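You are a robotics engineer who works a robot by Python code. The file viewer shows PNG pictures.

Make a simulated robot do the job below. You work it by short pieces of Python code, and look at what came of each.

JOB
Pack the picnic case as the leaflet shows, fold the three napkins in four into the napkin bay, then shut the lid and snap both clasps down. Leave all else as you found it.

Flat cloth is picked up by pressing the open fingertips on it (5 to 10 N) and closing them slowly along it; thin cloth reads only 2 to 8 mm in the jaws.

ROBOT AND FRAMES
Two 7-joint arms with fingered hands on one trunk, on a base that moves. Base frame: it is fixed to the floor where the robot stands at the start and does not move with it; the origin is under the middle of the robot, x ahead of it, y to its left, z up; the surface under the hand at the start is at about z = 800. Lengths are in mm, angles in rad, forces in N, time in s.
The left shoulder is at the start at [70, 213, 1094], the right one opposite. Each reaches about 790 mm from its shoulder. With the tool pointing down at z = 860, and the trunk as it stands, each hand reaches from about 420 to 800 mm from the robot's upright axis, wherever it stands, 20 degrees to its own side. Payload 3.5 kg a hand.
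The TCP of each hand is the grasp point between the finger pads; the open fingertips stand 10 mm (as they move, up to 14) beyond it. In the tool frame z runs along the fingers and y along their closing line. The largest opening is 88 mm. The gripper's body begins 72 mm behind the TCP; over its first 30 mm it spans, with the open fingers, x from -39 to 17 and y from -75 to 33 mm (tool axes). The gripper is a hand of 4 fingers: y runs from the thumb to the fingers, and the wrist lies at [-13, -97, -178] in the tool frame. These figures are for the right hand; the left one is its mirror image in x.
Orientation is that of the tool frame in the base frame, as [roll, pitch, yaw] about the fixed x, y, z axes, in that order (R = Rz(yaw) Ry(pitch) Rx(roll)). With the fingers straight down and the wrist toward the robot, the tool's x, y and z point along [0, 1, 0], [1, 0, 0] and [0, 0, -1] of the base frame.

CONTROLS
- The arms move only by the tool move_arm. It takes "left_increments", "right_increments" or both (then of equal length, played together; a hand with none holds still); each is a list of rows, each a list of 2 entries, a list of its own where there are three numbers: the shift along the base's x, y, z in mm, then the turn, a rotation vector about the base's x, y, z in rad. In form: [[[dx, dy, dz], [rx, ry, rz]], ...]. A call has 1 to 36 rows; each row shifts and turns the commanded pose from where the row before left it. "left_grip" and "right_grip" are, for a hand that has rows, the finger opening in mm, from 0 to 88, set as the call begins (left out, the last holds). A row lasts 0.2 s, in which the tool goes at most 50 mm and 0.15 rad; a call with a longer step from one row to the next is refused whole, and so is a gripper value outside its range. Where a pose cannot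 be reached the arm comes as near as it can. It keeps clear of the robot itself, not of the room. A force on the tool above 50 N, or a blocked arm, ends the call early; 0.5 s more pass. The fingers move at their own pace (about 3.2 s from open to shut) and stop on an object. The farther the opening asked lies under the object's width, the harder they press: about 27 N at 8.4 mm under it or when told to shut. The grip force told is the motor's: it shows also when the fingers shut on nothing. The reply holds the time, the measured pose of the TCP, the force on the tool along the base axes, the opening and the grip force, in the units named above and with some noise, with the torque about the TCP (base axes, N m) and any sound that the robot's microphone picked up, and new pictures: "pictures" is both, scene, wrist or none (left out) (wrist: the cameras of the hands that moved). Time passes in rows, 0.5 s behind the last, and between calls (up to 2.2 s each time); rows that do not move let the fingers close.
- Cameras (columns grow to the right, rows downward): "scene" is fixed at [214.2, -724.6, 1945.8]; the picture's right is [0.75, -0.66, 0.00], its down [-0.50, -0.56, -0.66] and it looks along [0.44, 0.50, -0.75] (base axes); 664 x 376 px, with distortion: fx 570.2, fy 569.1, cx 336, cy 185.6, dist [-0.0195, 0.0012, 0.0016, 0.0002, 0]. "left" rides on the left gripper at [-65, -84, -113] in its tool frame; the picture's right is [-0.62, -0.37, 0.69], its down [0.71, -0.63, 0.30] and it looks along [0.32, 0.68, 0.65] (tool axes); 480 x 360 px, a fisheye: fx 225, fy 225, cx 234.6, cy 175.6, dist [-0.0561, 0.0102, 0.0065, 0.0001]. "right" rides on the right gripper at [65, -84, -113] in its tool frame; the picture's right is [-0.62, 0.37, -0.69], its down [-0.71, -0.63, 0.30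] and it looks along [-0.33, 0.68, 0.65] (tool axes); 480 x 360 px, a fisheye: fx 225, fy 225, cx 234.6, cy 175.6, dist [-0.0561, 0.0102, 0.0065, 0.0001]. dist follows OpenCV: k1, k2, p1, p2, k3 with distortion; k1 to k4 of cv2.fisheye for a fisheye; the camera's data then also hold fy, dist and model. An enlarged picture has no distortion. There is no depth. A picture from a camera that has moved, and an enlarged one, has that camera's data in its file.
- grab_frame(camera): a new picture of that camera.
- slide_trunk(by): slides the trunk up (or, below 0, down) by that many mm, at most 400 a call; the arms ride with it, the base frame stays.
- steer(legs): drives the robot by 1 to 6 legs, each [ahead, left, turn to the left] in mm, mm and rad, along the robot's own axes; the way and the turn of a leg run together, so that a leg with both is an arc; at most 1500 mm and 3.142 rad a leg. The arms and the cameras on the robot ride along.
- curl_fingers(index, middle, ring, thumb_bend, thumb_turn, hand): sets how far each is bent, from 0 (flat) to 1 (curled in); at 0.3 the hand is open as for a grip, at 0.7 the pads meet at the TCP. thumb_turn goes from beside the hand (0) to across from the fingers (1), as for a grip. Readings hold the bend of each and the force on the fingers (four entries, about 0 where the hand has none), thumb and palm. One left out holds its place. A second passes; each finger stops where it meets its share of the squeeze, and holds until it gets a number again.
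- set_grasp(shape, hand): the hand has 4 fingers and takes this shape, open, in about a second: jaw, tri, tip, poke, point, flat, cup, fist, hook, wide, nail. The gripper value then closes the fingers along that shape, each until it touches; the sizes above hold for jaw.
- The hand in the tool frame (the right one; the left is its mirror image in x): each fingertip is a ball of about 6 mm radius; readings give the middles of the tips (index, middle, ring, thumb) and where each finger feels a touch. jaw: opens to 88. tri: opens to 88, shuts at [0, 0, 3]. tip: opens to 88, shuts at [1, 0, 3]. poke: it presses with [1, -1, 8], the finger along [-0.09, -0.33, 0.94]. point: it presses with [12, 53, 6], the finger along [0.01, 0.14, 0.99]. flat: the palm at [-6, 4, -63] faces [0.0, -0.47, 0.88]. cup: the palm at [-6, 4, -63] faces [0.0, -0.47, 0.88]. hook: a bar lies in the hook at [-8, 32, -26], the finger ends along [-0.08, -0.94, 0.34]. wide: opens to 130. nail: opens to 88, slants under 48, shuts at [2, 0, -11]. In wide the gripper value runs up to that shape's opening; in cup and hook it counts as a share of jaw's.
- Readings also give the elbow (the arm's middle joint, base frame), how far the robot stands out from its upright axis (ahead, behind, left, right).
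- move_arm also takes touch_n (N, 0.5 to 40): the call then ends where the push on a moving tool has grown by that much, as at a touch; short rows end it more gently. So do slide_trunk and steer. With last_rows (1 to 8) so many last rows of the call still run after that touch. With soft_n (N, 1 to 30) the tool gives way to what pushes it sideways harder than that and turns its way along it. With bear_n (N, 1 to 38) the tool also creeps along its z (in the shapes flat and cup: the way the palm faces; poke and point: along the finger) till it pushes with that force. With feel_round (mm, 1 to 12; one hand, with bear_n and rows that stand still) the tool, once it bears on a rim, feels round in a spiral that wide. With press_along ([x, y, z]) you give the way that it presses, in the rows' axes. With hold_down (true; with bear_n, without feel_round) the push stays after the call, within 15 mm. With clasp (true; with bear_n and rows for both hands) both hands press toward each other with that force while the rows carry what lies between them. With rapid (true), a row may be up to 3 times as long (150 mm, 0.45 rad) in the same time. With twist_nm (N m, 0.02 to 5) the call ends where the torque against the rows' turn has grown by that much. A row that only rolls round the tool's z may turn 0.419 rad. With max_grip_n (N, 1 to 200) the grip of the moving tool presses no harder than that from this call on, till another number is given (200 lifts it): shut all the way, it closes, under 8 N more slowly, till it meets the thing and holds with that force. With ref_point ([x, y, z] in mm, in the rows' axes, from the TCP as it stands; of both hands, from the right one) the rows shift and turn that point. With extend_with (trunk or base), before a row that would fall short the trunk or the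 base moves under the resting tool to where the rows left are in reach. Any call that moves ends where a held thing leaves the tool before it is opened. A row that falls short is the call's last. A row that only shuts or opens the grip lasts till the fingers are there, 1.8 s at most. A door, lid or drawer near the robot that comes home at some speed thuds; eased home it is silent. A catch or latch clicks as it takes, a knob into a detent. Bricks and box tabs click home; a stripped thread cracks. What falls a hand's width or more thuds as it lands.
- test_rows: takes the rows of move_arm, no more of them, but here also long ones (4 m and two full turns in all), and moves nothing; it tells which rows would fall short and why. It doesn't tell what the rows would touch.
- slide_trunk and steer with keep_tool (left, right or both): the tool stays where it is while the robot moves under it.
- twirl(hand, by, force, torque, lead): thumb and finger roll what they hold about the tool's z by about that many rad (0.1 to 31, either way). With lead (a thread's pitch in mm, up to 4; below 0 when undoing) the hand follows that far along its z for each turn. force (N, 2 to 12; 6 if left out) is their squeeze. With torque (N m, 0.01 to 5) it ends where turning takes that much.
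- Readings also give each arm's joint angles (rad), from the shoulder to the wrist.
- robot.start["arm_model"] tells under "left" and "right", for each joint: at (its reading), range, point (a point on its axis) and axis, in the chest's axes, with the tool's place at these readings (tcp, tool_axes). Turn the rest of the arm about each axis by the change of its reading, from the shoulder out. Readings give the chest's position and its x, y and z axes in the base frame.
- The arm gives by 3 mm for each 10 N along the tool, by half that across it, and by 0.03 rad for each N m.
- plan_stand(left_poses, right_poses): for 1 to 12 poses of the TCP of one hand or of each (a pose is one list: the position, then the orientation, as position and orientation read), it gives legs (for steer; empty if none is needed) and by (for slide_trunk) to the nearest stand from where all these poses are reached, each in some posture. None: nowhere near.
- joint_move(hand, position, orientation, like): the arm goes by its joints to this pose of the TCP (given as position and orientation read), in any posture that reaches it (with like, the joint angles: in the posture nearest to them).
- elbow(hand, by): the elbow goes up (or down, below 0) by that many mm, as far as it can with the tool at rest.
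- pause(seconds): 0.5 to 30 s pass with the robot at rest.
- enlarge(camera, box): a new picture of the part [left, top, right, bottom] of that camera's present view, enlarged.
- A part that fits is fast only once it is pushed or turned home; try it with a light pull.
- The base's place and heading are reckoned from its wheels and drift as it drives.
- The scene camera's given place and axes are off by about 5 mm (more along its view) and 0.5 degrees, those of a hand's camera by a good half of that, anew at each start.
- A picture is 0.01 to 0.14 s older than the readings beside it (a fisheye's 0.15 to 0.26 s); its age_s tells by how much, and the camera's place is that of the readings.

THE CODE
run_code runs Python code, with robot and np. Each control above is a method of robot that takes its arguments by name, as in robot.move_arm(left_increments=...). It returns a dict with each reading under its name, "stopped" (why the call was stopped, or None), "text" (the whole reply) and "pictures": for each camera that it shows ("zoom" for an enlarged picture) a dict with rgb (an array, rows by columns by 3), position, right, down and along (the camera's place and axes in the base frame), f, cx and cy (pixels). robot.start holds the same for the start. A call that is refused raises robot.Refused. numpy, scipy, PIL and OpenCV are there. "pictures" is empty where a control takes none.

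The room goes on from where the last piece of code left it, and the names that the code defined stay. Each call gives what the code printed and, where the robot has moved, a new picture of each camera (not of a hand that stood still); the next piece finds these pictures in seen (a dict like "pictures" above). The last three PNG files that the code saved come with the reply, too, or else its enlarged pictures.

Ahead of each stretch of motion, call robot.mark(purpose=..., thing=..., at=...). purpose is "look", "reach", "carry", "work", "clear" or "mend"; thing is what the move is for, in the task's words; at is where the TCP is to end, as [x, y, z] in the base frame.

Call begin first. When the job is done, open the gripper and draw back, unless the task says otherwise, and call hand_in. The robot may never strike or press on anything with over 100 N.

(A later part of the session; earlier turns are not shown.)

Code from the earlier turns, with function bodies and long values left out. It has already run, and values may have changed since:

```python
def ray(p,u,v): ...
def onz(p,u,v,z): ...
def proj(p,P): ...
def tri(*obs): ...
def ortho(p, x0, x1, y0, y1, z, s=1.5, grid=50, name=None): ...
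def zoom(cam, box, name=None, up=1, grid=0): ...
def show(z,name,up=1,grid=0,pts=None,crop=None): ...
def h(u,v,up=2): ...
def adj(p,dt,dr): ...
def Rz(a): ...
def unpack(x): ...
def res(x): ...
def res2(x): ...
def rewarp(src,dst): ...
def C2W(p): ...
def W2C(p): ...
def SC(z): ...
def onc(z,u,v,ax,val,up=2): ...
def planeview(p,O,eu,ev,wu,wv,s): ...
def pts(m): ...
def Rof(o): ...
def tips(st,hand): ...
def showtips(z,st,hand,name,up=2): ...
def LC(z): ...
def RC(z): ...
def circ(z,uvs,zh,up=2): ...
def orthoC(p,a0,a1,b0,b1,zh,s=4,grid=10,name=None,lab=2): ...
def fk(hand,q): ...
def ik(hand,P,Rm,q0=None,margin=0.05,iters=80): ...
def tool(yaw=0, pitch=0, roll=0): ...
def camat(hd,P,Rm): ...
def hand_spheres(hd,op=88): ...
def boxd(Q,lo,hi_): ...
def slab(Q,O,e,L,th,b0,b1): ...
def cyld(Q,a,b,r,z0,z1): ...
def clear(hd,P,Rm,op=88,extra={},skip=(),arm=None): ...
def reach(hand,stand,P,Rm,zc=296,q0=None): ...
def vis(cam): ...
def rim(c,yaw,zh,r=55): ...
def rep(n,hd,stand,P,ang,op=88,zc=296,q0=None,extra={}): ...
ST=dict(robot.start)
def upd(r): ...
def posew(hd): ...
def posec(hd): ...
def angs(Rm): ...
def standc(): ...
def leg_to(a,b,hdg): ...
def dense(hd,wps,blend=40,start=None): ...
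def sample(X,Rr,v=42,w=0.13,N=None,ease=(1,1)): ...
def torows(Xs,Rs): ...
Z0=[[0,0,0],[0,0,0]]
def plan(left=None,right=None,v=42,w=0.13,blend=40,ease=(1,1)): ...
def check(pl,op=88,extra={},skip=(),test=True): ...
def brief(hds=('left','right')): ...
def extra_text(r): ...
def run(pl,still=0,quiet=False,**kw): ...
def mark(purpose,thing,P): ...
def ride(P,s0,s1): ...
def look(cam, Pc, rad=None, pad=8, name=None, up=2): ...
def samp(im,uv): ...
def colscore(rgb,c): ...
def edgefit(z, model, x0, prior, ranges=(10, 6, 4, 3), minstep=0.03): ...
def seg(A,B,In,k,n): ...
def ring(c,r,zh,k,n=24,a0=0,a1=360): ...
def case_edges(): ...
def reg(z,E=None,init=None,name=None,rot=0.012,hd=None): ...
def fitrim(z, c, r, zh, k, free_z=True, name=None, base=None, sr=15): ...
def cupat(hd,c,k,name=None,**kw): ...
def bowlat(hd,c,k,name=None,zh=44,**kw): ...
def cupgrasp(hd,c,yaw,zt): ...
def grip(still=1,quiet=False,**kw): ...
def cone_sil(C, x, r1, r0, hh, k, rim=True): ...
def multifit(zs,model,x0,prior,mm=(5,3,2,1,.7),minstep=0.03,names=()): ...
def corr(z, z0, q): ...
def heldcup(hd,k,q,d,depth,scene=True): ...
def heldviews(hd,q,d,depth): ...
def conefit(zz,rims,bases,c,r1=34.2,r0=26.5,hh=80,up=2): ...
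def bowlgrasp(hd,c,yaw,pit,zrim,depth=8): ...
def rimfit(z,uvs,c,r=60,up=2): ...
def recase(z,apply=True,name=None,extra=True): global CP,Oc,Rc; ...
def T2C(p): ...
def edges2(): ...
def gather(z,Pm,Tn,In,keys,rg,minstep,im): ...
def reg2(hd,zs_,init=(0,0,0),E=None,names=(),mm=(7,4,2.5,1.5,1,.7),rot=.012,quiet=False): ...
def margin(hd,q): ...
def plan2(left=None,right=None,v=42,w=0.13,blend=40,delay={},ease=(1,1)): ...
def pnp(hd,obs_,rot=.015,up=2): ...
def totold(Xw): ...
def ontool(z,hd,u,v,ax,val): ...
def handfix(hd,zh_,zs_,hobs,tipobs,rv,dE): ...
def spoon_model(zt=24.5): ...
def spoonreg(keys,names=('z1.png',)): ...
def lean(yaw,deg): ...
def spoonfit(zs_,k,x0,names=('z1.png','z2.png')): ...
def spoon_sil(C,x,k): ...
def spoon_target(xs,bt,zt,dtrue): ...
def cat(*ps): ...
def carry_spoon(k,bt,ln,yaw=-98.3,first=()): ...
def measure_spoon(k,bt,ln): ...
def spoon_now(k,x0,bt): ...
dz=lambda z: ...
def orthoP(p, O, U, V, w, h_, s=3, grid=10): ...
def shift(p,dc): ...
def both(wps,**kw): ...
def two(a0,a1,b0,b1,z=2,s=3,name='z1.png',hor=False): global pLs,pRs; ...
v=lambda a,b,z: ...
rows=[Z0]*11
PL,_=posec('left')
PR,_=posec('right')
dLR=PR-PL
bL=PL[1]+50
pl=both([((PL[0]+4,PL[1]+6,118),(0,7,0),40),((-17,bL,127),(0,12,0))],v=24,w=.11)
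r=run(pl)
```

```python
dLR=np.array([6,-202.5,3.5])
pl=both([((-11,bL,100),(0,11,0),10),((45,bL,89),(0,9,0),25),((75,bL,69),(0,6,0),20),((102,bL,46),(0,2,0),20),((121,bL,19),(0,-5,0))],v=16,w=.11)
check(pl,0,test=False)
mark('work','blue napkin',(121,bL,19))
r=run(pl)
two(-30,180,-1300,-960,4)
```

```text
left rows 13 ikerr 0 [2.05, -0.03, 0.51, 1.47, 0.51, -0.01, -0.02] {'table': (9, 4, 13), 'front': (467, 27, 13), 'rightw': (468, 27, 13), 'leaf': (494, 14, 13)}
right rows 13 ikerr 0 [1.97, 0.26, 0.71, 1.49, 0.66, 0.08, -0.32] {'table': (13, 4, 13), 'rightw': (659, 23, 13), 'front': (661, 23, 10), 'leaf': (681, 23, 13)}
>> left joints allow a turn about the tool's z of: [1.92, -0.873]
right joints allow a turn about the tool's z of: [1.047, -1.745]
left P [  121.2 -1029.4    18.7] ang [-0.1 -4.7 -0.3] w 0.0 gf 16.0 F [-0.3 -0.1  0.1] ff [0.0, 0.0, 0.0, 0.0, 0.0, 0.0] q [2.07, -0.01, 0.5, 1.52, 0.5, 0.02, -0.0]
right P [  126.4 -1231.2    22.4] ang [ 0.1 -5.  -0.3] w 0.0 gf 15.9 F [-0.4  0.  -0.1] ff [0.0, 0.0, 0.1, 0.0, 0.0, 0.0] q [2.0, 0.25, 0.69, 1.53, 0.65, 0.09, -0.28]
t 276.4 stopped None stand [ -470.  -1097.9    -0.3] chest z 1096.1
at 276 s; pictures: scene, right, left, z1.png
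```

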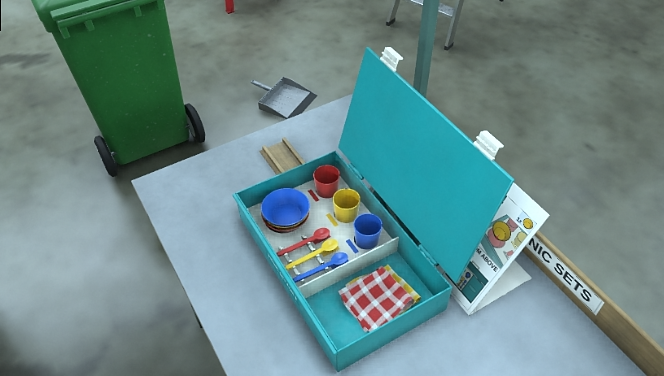

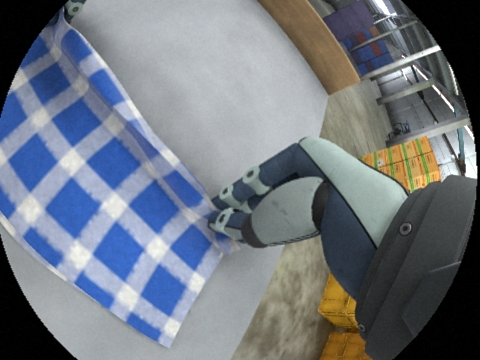

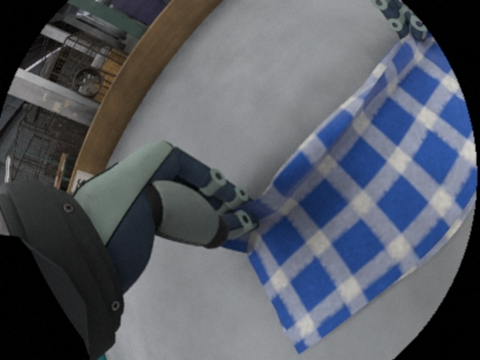

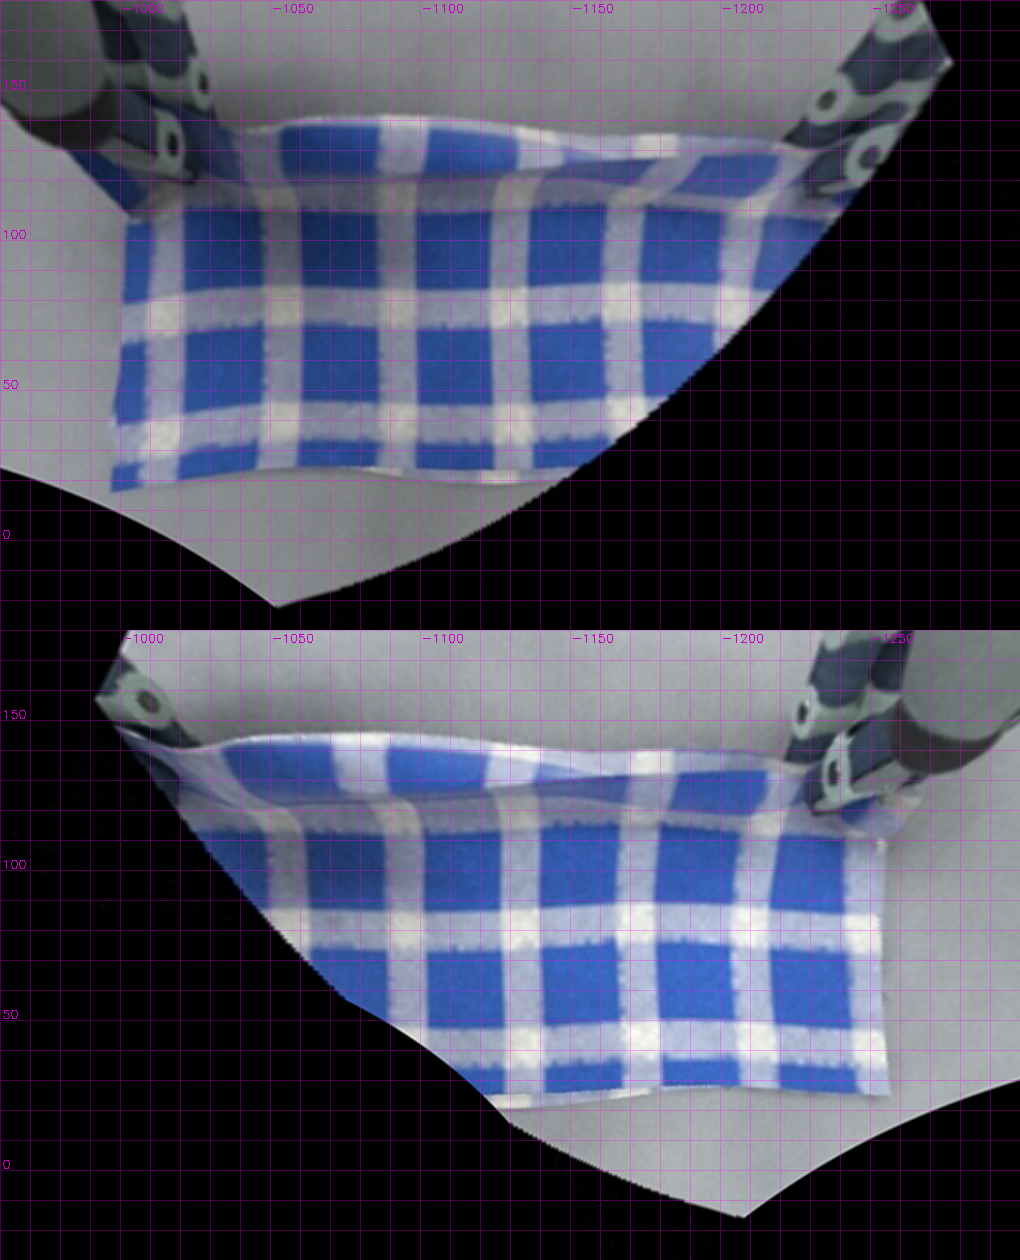

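```python
mark('clear','blue napkin',(127,bL,23))
rows=[v(1,0,0),v(1,0,0),v(1,0,0),v(1,0,1),v(1,0,1),v(1,0,2)]
r=upd(robot.move_arm(left_increments=rows,right_increments=rows,left_grip=32,right_grip=32)); extra_text(r); brief()
two(-30,180,-1300,-960,4)
```

```text
>> left joints allow a turn about the tool's z of: [1.745, -0.873]
right joints allow a turn about the tool's z of: [1.047, -1.745]
left P [  127.2 -1030.1    22.6] ang [-0.  -5.1 -0. ] w 31.4 gf 0.2 F [-0.3  0.2 -0.1] ff [0.1, 0.1, 0.0, 0.1, 0.0, 0.0] q [2.07, -0.02, 0.5, 1.48, 0.5, -0.02, -0.02]
right P [  132.8 -1232.2    26.3] ang [ 0.1 -4.9 -0.3] w 30.5 gf 0.1 F [ 0.1  0.3 -0.1] ff [0.0, 0.0, 0.0, 0.0, 0.1, 0.0] q [1.99, 0.25, 0.71, 1.5, 0.67, 0.08, -0.31]
t 278.0 stopped None stand [ -470.  -1097.9    -0.3] chest z 1095.9
at 278 s; pictures: scene, right, left, z1.png
```

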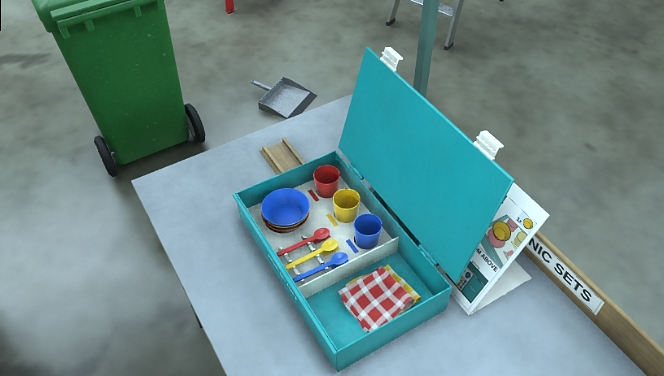

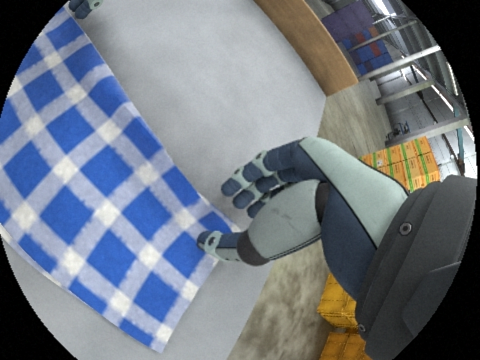

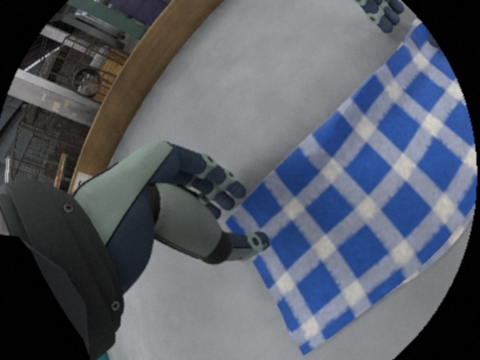

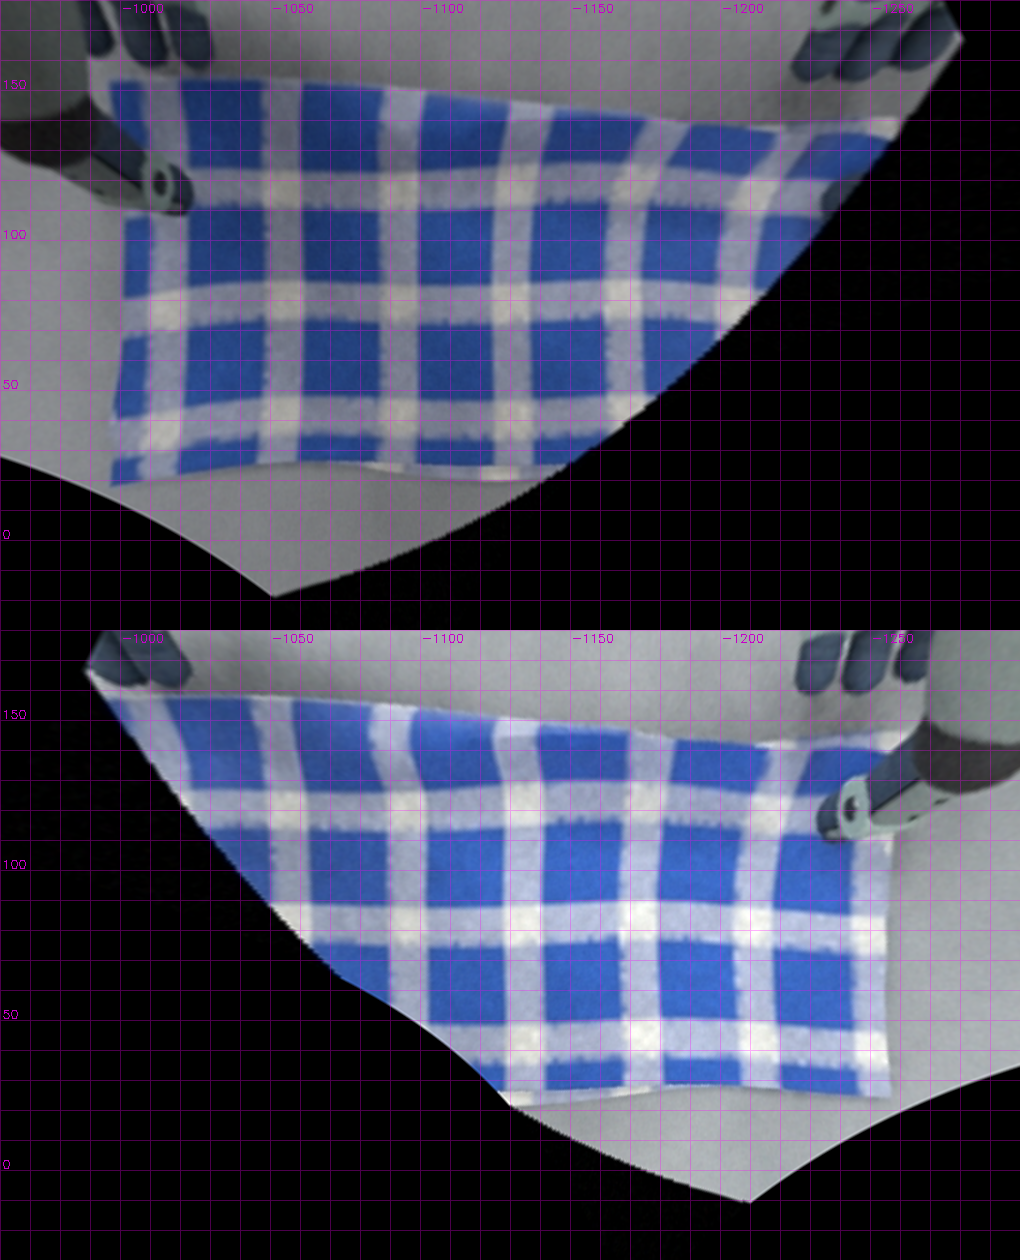

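```python
PL,RL=posec('left'); PR,RR=posec('right')
tgt=np.array([80,-1131.5,33.])
pl=plan2(left=[(PL+[2,0,35],(-6,-2,0),20),((95,-1106,62),(-70,0,0),25),(tgt,(-90,0,0))],right=[(PR+[2,0,45],RR,25),((-5,-1305,165),(0,0,0))],v=36,w=.145)
check(pl,53)
mark('reach','blue napkin',tgt)
r=run(pl,left_grip=53,right_grip=50)
two(-15,185,-1290,-970,5)
```

```text
left rows 13 ikerr 0 [1.91, -0.03, 0.42, 1.14, -0.32, -0.66, -1.2] {'table': (24, 0, 13), 'front': (457, 26, 10), 'rightw': (458, 27, 8), 'leaf': (495, 13, 1)}
right rows 13 ikerr 0 [2.59, 0.7, 0.7, 2.23, 0.9, 0.13, -0.21] {'table': (33, 4, 1), 'rightw': (661, 23, 1), 'front': (664, 23, 1), 'leaf': (684, 23, 1)}
every row is in reach
left fingertips at the last pose, as now bent (base frame): [[500.0, -1009.0, 828.0], [514.0, -1012.0, 828.0], [528.0, -1014.0, 830.0], [513.0, -966.0, 828.0]]
right fingertips at the last pose, as now bent (base frame): [[417.0, -1142.0, 960.0], [414.0, -1156.0, 960.0], [412.0, -1170.0, 964.0], [372.0, -1139.0, 961.0]]
>> left joints allow a turn about the tool's z of: [0.698, -1.92]
right joints allow a turn about the tool's z of: [2.443, -3.665]
left P [   79.9 -1132.     32.5] ang [-89.8   0.2  -0.1] w 51.8 gf 0.0 F [-0.1 -0.2  0. ] ff [0.0, 0.0, 0.1, 0.1, 0.0, 0.0] q [1.93, -0.01, 0.41, 1.2, -0.32, -0.63, -1.21]
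right P [   -4.9 -1305.3   164.7] ang [-0.1 -0.1  0.1] w 49.2 gf 0.0 F [ 0.1  0.4 -0.2] ff [0.0, 0.0, 0.0, 0.0, 0.0, 0.1] q [2.6, 0.69, 0.71, 2.26, 0.91, 0.13, -0.18]
t 281.1 stopped None stand [ -470.  -1097.9    -0.3] chest z 1097.0
at 281 s; pictures: scene, right, left, z1.png
```

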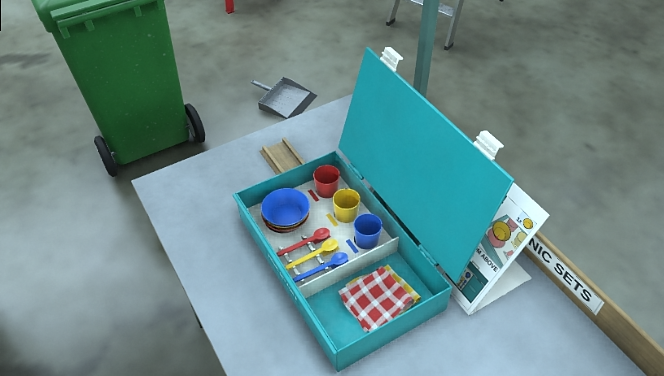

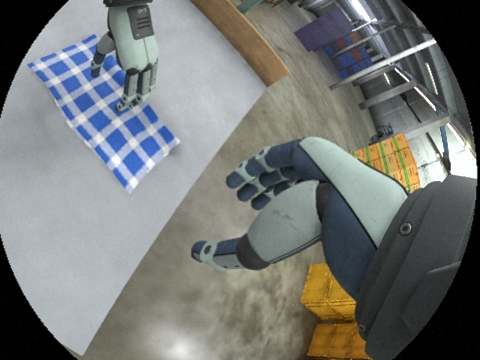

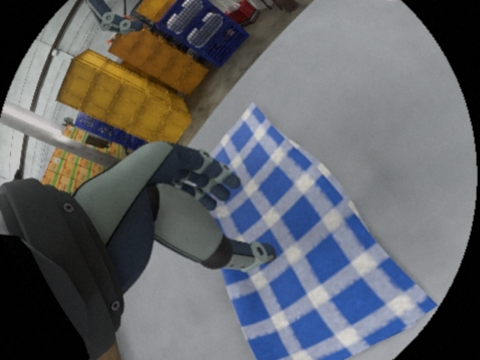

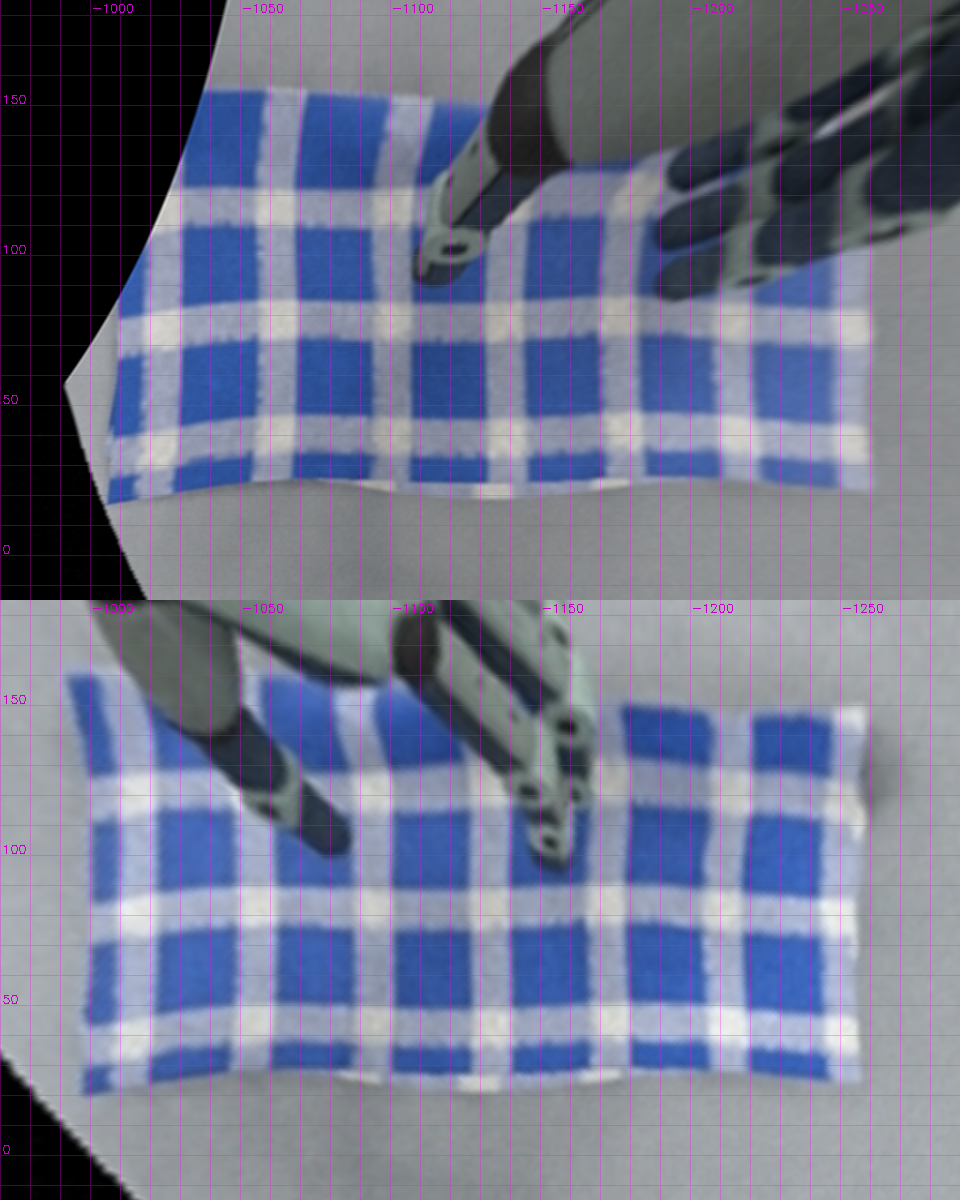

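```python
mark('reach','blue napkin',(82.5,-1132.5,8))
r=run(plan(left=[((82.5,-1132.5,15),(-90,0,0))],v=10),quiet=True)
r=upd(robot.move_arm(left_increments=[dz(-1)]+[Z0]*3,bear_n=8)); brief(['left'])
two(-15,185,-1290,-970,4,name='z1.png')
if ST['left_wrist_force'][2]>5:
    mark('work','blue napkin',posec('left')[0])
    r=upd(robot.move_arm(left_increments=[Z0]*11,bear_n=9,left_grip=0,max_grip_n=18)); extra_text(r); brief(['left'])
    two(-15,185,-1290,-970,4,name='z2.png')
    zl=look('left',[posec('left')[0]],75,name='z3.png')
```

```text
>> left joints allow a turn about the tool's z of: [0.698, -1.92]
left P [   83.1 -1132.8     7.2] ang [-90.2   0.2   0.1] w 52.1 gf 0.0 F [-1.  -0.3  8.4] ff [0.0, 0.1, 0.1, 0.1, 0.1, 0.0] q [1.86, -0.03, 0.4, 1.13, -0.33, -0.63, -1.23]
t 283.6 stopped None stand [ -470.  -1097.9    -0.3] chest z 1097.0
>> left joints allow a turn about the tool's z of: [0.524, -1.92]
left P [   83.2 -1132.8     7.9] ang [-90.3   0.1   0.1] w 0.0 gf 18.5 F [-1.2 -0.4  7.7] ff [0.0, 0.1, 0.1, 0.0, 0.0, 0.1] q [1.86, -0.03, 0.4, 1.12, -0.33, -0.63, -1.23]
t 288.5 stopped None stand [ -470.  -1097.9    -0.3] chest z 1096.9
at 289 s; pictures: scene, left, z1.png, z2.png, z3.png
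```

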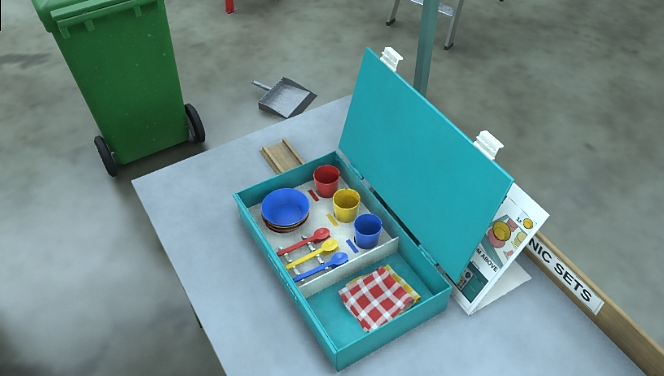

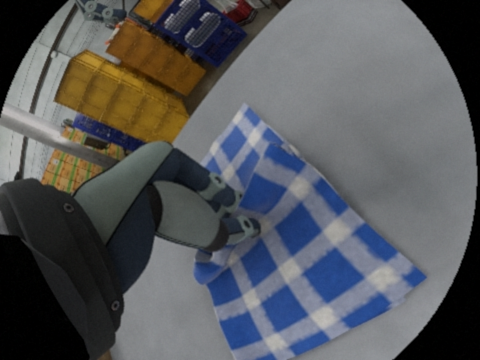

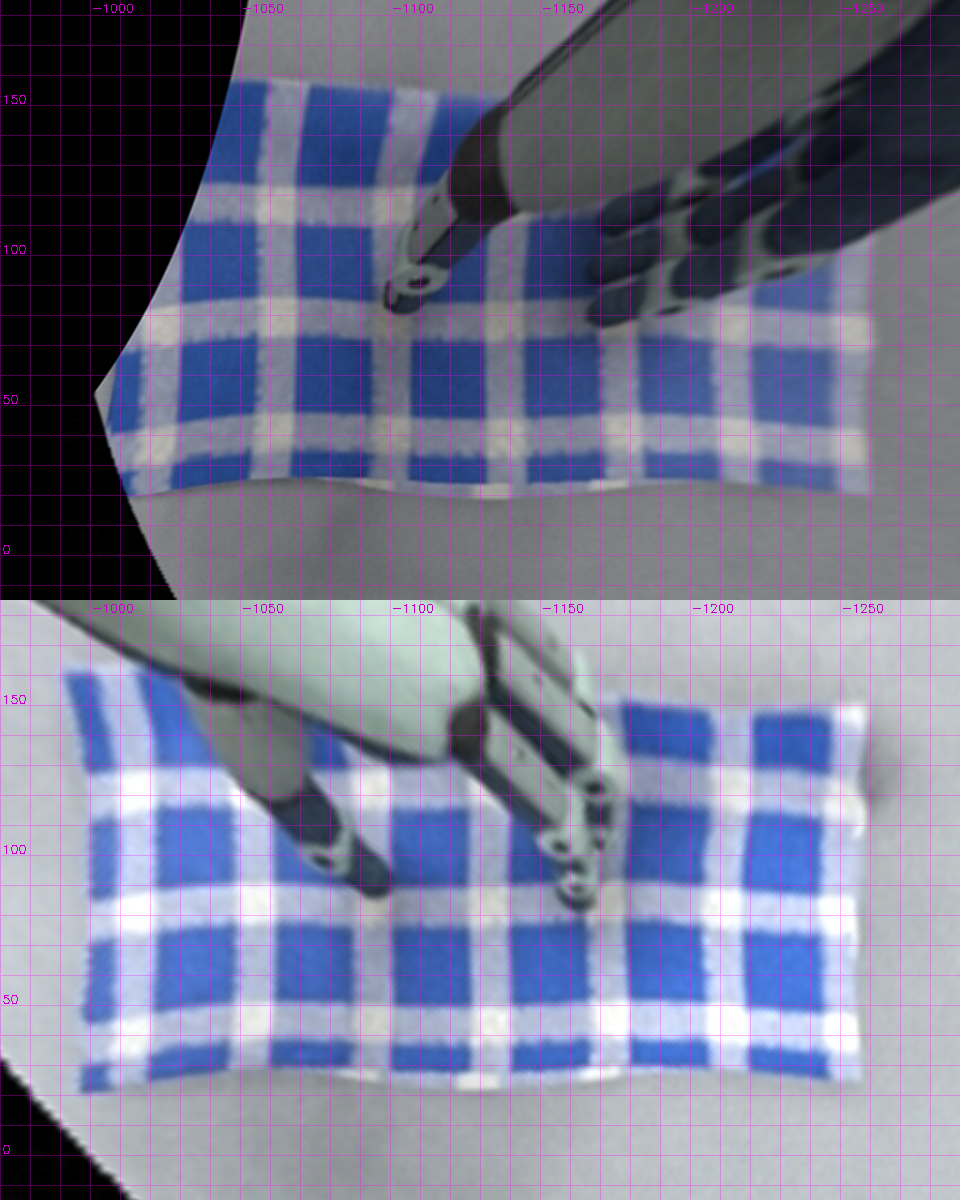

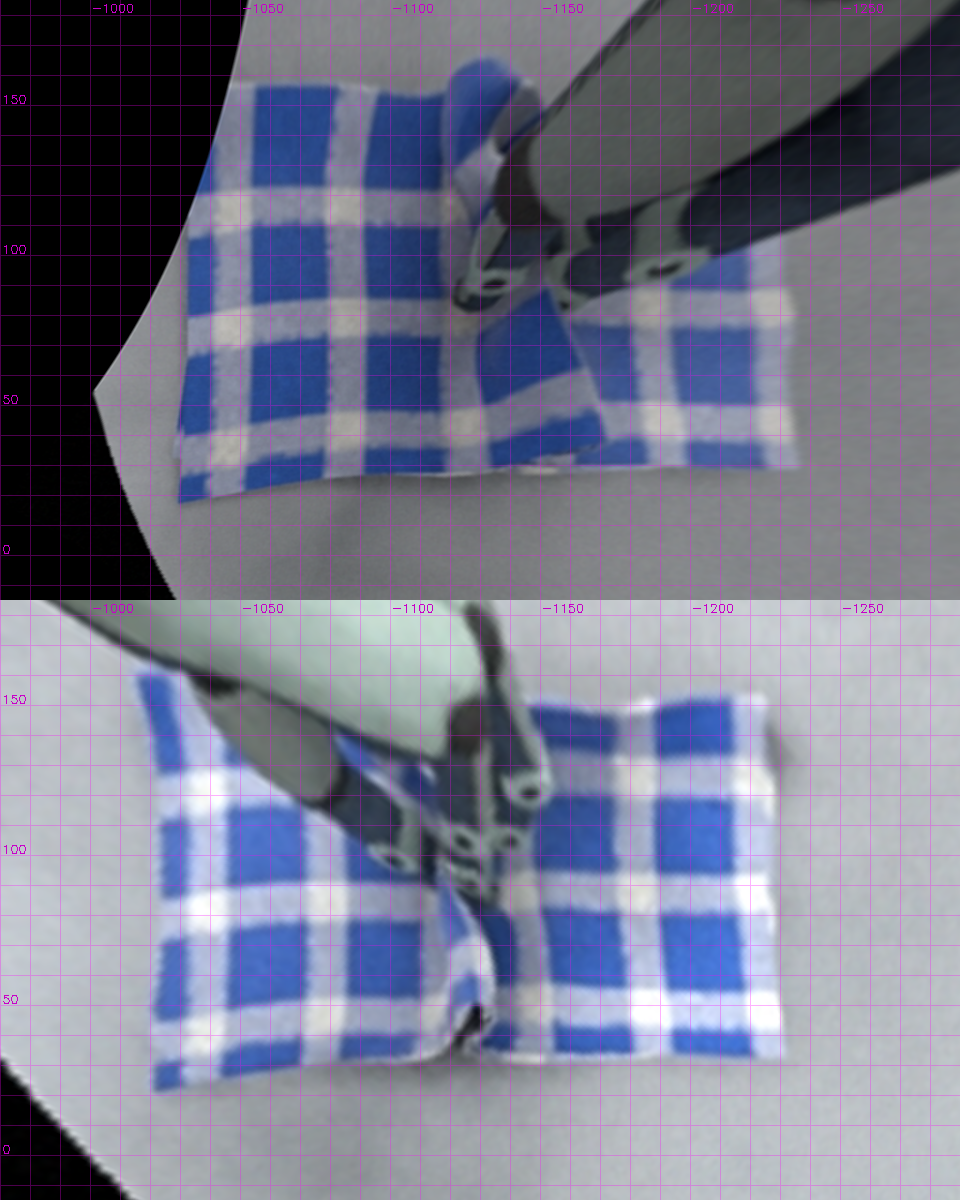

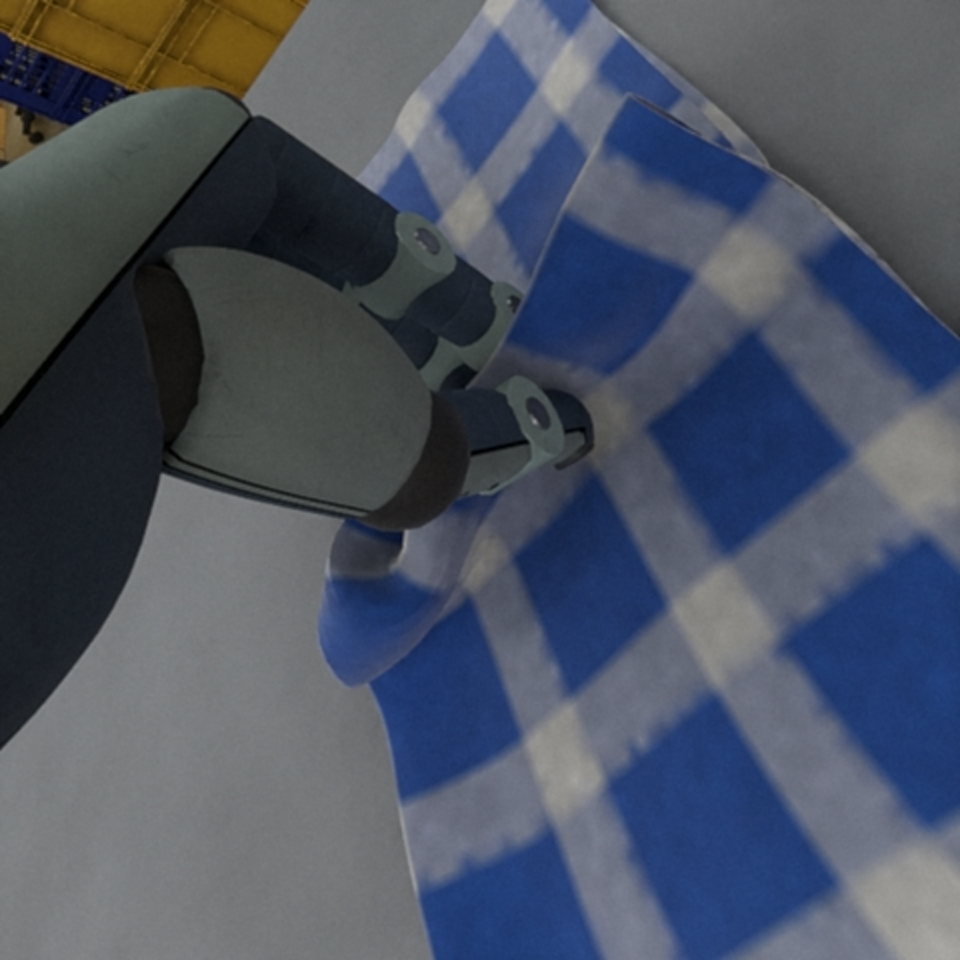

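```python
zA=look('scene',[(385,-395,400)],42,name='z1.png'); zB=look('scene',[(385,-95,400)],46,name='z2.png'); zC=look('scene',[(295,-470,100)],45,name='z3.png')
```

```text
at 289 s; pictures: z1.png, z2.png, z3.png
```

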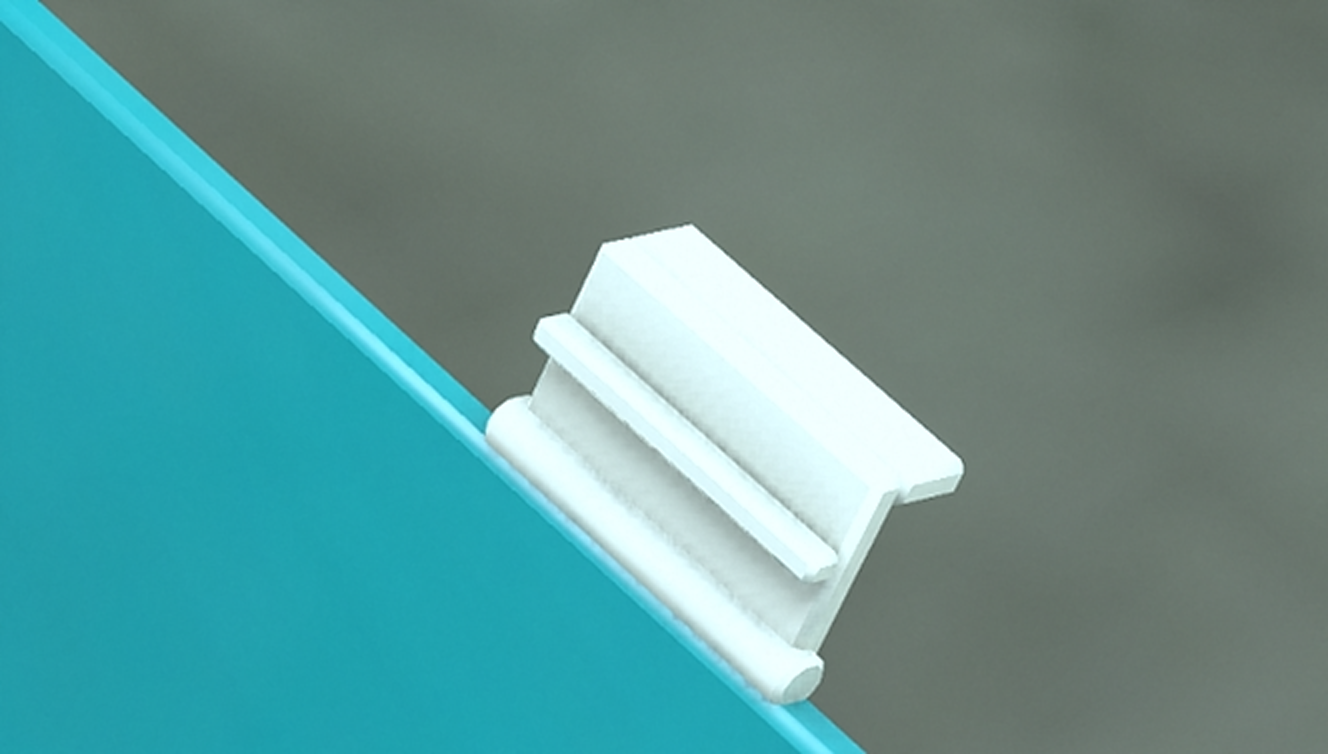

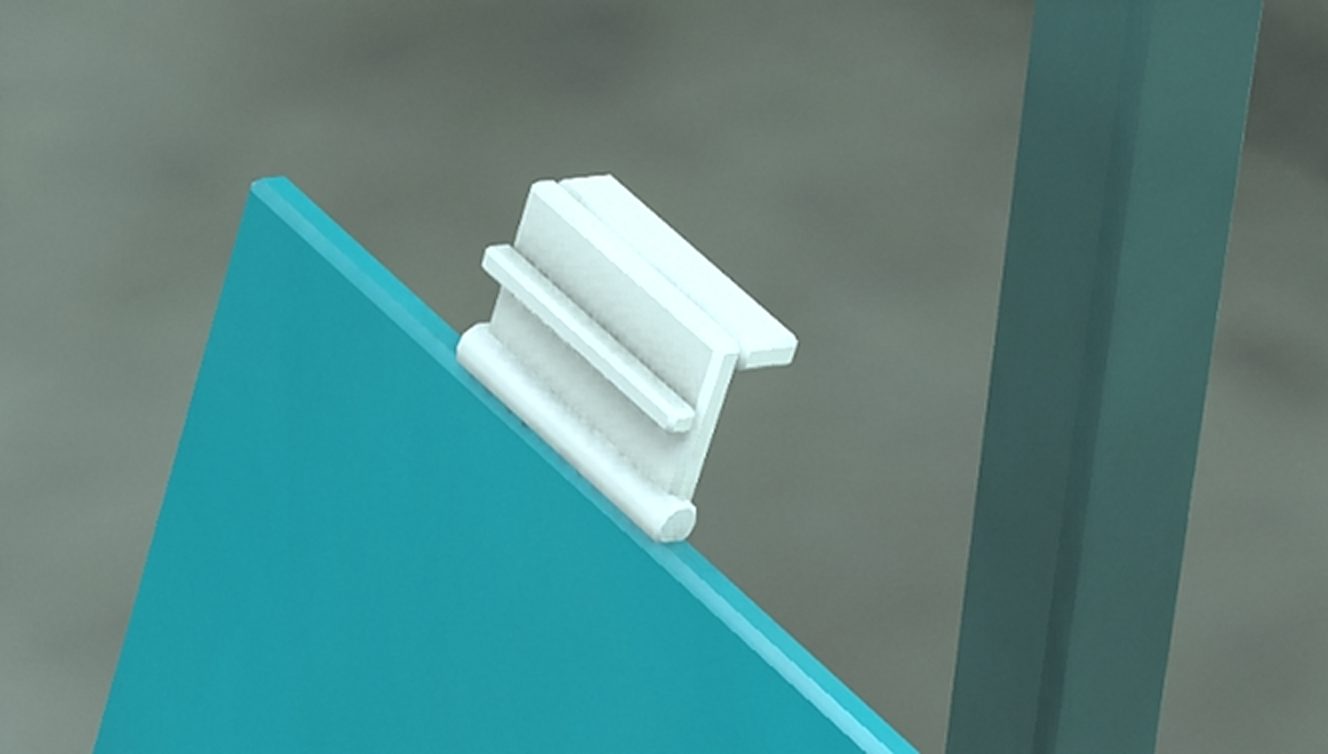

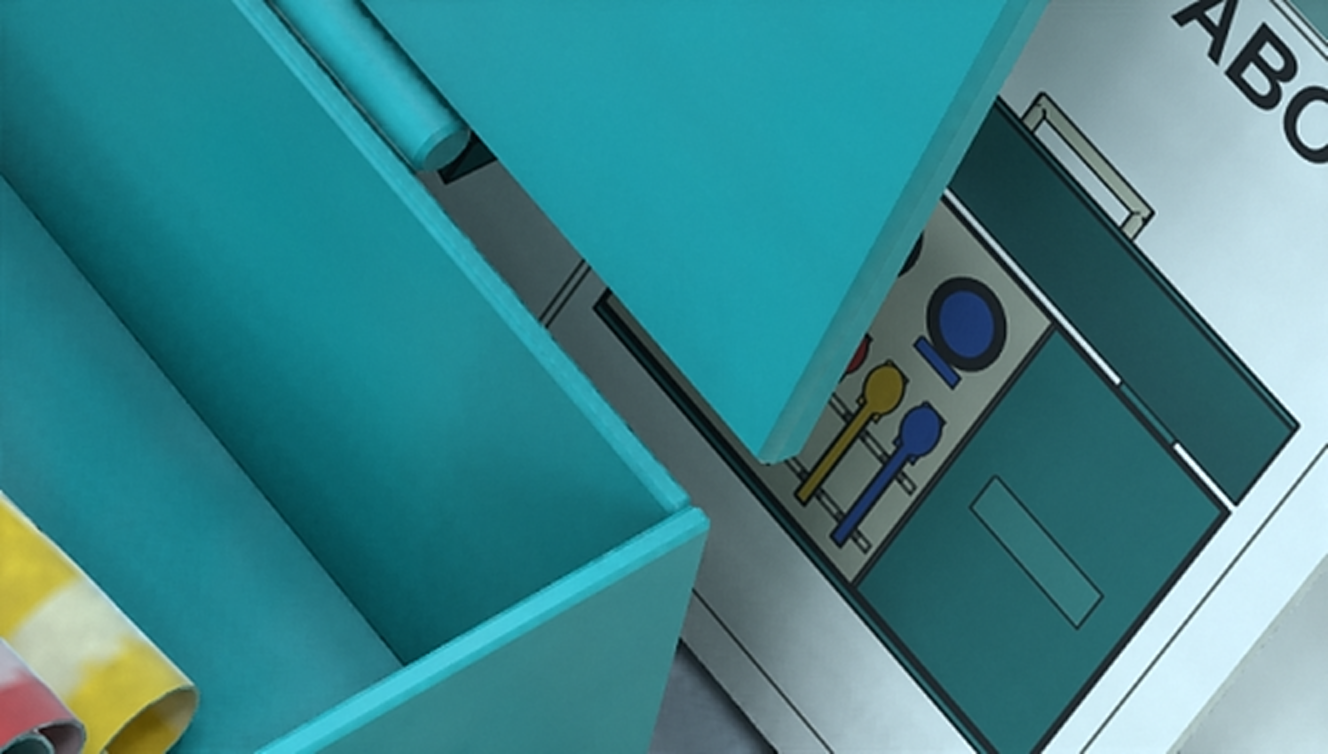

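```python
zD=look('scene',[(378,-487,385)],35,name='z1.png')
def O_(z,u,v,ax,val): return np.round(onc(z,*h(u,v),ax,val),1)
print('lid bottom right inner',O_(zC,760,461,1,-487),'outer',O_(zC,798,455,1,-487),'case back right top',O_(zC,710,518,1,-487))
print('lid top left inner',O_(zB,250,185,1,0),'outer',O_(zB,286,177,1,0))
for zz_ in(95,98): print('hinge end',O_(zC,447,150,2,zz_))
```

```text
lid bottom right inner [ 216.  -487.   216.8] outer [ 219. -487.  215.] case back right top [ 212.8 -487.   213.2]
lid top left inner [347.5   0.  410.5] outer [350.8   0.  410.1]
hinge end [ 275.3 -398.    95. ]
hinge end [ 273.7 -399.5   98. ]
at 289 s; pictures: z1.png
```

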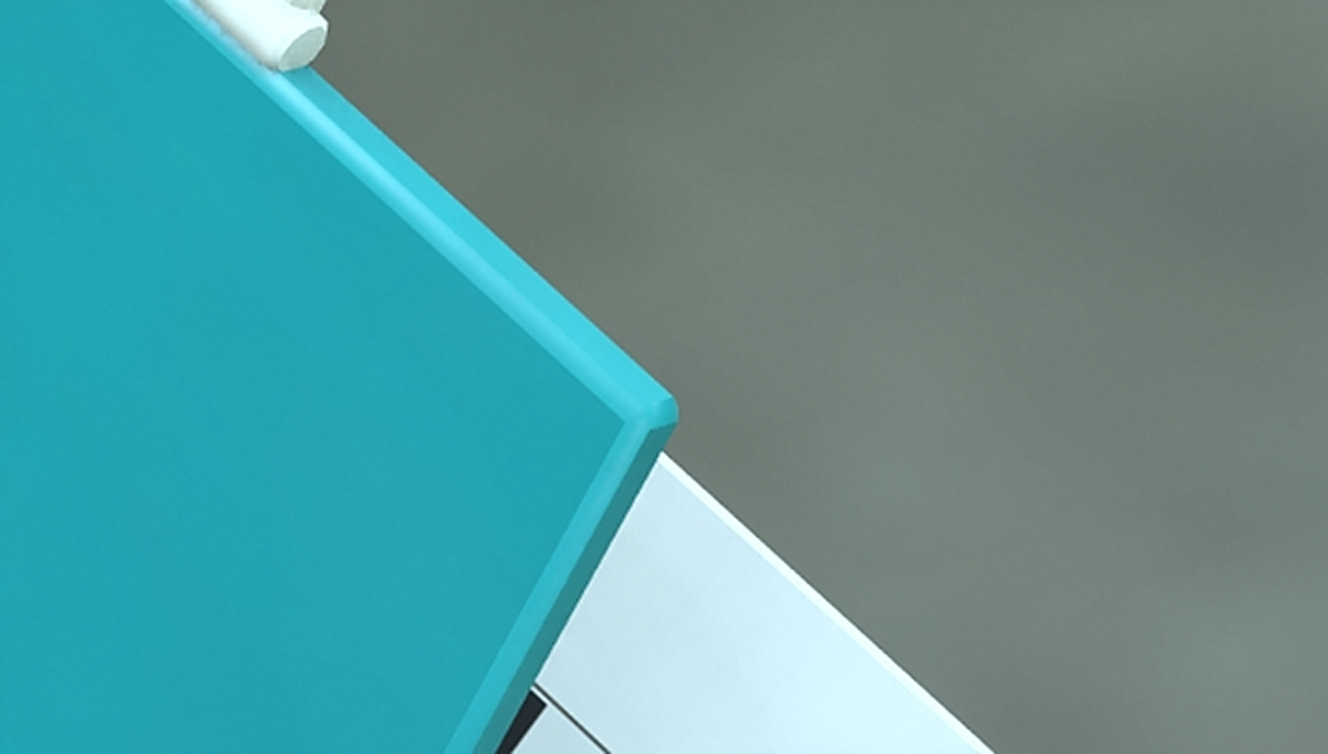

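```python
def O_(z,u,v,ax,val): return np.round(onc(z,u,v,ax,val),1)
print('lid bottom right inner',O_(zC,764,463,1,-487),'outer',O_(zC,798,456,1,-487),'case back right top',O_(zC,710,518,1,-487))
print('lid top left inner',O_(zB,250,185,1,0),'outer',O_(zB,286,177,1,0))
print('lid top right inner',O_(zD,640,428,1,-487),'outer',O_(zD,679,410,1,-487))
for zz_ in(93,95,98): print('hinge end',O_(zC,447,150,2,zz_))
for z_ in(386,388,390): print('clasp R barrel end',O_(zA,800,682,2,z_),O_(zA,505,420,2,z_),'L',O_(zB,678,523,2,z_),O_(zB,472,343,2,z_))
```

```text
lid bottom right inner [ 295.8 -487.   101.2] outer [ 302.1 -487.    97.8] case back right top [ 288.1 -487.    94.2]
lid top left inner [371.4   0.  385.3] outer [378.2   0.  384.4]
lid top right inner [ 373.8 -487.   380.9] outer [ 379.2 -487.   380.6]
hinge end [ 294.8 -422.5   93. ]
hinge end [ 293.8 -423.5   95. ]
hinge end [ 292.2 -424.9   98. ]
clasp R barrel end [ 376.8 -430.7  386. ] [ 376.4 -377.3  386. ] L [ 378.  -107.9  386. ] [377.2 -53.9 386. ]
clasp R barrel end [ 375.2 -432.   388. ] [ 374.7 -378.7  388. ] L [ 376.3 -110.   388. ] [375.5 -56.2 388. ]
clasp R barrel end [ 373.5 -433.4  390. ] [ 373.  -380.2  390. ] L [ 374.6 -112.2  390. ] [373.8 -58.5 390. ]
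at 289 s; pictures: none, as the robot has not moved
```

```python
HG=np.array([291.5,96.5])
def lidpt(th,r,off=0,b=-180):
    t=np.radians(th); u=np.array([-np.cos(t),np.sin(t)]); n=np.array([np.sin(t),np.cos(t)]); p=HG+u*r+n*off; return np.array([p[0],b,p[1]])
print(lidpt(105.4,298,2),lidpt(0,298,2))
for sb in(-300,-360):
    S=(-405,sb,0); q=np.array([2.6,.1,.5,2.1,.4,.2,.3]); print(S)
    for P_,an in[((50,-386,232),(0,8,4)),((50,-386,117),(0,9,5)),((170,-384,40),(0,-15,3)),((170,-384,160),(0,0,0)),((260,-220,400),(0,30,0)),(lidpt(105.4,340,2),(0,30,0)),(lidpt(105.4,269,2),(0,30,0))]:
        q=rep(str(np.round(P_)),'left',S,P_,an,30,q0=q)
    S=(-555,sb,0)
    for th,ti in[(74,30),(50,33),(25,37),(3,40)]:
        q=rep(str(th),'left',S,lidpt(th,269,2),(0,ti,0),30,q0=q)
```

```text
[ 372.6 -180.   383.3] [  -6.5 -180.    98.5]
(-405, -300, 0)
   [  50 -386  232] (0, 8, 4) err 0 0.0 [2.78, -0.35, 0.96, 1.74, 0.82, -0.3, 0.45] {'front': (128, 0), 'rightw': (158, 0), 'div': (179, 12), 'table': (220, 0)}
   [  50 -386  117] (0, 9, 5) err 0 0.0 [2.26, -0.35, 1.12, 1.73, 1.24, 0.14, 0.46] {'front': (24, 0), 'div': (81, 12), 'rightw': (89, 4), 'table': (105, 0)}
   [ 170 -384   40] (0, -15, 3) err 0 0.0 [1.37, -0.35, 2.43, 0.41, 1.18, 1.16, -1.36] {'table': (25, 4), 'div': (55, 12), 'rightw': (56, 23), 'back': (56, 14)}
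   [ 170 -384  160] (0, 0, 0) err 19 0.01 [1.47, -0.33, 2.52, 0.67, 1.42, 1.31, -1.09] {'lid': (100, 5), 'back': (102, 5), 'rightw': (107, 4), 'div': (109, 12)}
   [ 260 -220  400] (0, 30, 0) err 0 0.0 [1.73, 0.15, 2.52, 1.09, 1.4, 1.13, -1.27] {'lid': (92, 4), 'front': (220, 25), 'leftw': (226, 25), 'leaf': (240, 4)}
   [ 384. -180.  424.] (0, 30, 0) err 15 0.03 [1.87, 0.01, 2.52, 0.33, 0.56, 0.82, -2.21] {'lid': (20, 0), 'leaf': (180, 0), 'front': (261, 25), 'leftw': (276, 25)}
   [ 365. -180.  355.] (0, 30, 0) err 0 0.0 [1.68, 0.14, 2.41, 0.68, 0.7, 0.87, -1.94] {'lid': (0, 5), 'leaf': (132, 4), 'front': (204, 25), 'leftw': (213, 25)}
   74 (0, 30, 0) err 0 0.0 [1.7, 0.12, 2.41, 0.62, 0.68, 0.85, -1.97] {'lid': (120, 4), 'leaf': (250, 4), 'back': (251, 0), 'front': (260, 26)}
   50 (0, 33, 0) err 0 0.0 [1.37, 0.36, 2.52, 1.47, 1.14, 1.15, -1.42] {'lid': (203, 4), 'front': (204, 26), 'table': (209, 25), 'leftw': (212, 25)}
   25 (0, 37, 0) err 0 0.0 [1.09, 0.55, 2.4, 1.97, 1.07, 1.28, -1.22] {'front': (100, 0), 'table': (145, 25), 'div': (173, 0), 'leftw': (193, 12)}
   3 (0, 40, 0) err 0 0.0 [1.64, 0.73, 1.08, 2.07, -0.17, 1.29, -1.37] {'front': (-1, 0), 'table': (91, 0), 'div': (115, 0), 'leftw': (150, 12)}
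(-405, -360, 0)
   [  50 -386  232] (0, 8, 4) err 0 0.0 [2.88, -0.25, 0.83, 1.96, 0.65, -0.23, 0.48] {'front': (128, 0), 'rightw': (158, 0), 'div': (179, 12), 'table': (220, 0)}
   [  50 -386  117] (0, 9, 5) err 0 0.0 [2.53, -0.35, 0.86, 2.0, 0.86, 0.1, 0.62] {'front': (24, 0), 'div': (81, 12), 'rightw': (89, 4), 'table': (105, 0)}
   [ 170 -384   40] (0, -15, 3) err 0 0.0 [2.02, -0.32, 0.52, 1.13, 0.6, -0.46, 0.05] {'table': (25, 4), 'div': (55, 12), 'rightw': (56, 23), 'back': (56, 14)}
   [ 170 -384  160] (0, 0, 0) err 0 0.0 [2.37, -0.22, 0.66, 1.45, 0.64, -0.25, 0.15] {'lid': (100, 5), 'back': (102, 5), 'rightw': (107, 4), 'div': (109, 12)}
   [ 260 -220  400] (0, 30, 0) err 0 0.0 [2.68, 0.14, 0.48, 1.43, 0.47, -0.07, -0.21] {'lid': (92, 4), 'leaf': (240, 4), 'back': (285, 0), 'div': (329, 0)}
   [ 384. -180.  424.] (0, 30, 0) err 4 0.01 [2.07, -0.04, -0.03, 0.2, -0.0, -0.7, 0.05] {'lid': (20, 0), 'leaf': (180, 0), 'front': (267, 25), 'leftw': (303, 25)}
   [ 365. -180.  355.] (0, 30, 0) err 0 0.0 [2.32, -0.05, -0.02, 0.9, 0.0, -0.25, 0.06] {'lid': (0, 5), 'leaf': (132, 4), 'back': (243, 0), 'leftw': (304, 0)}
   74 (0, 30, 0) err 0 0.0 [2.3, -0.05, -0.02, 0.86, 0.0, -0.27, 0.06] {'lid': (120, 4), 'leaf': (250, 4), 'back': (251, 0), 'leftw': (298, 0)}
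   50 (0, 33, 0) err 0 0.0 [2.63, -0.08, -0.0, 1.65, 0.01, 0.24, 0.08] {'lid': (203, 4), 'front': (213, 0), 'div': (251, 0), 'back': (252, 4)}
   25 (0, 37, 0) err 0 0.0 [2.6, -0.1, 0.02, 2.06, 0.07, 0.75, 0.14] {'front': (100, 0), 'div': (173, 0), 'table': (191, 0), 'leftw': (193, 12)}
   3 (0, 40, 0) err 0 0.0 [2.28, -0.08, 0.1, 2.1, 0.31, 1.15, 0.29] {'front': (-1, 0), 'table': (91, 0), 'div': (115, 0), 'leftw': (150, 12)}
at 289 s; pictures: none, as the robot has not moved
```

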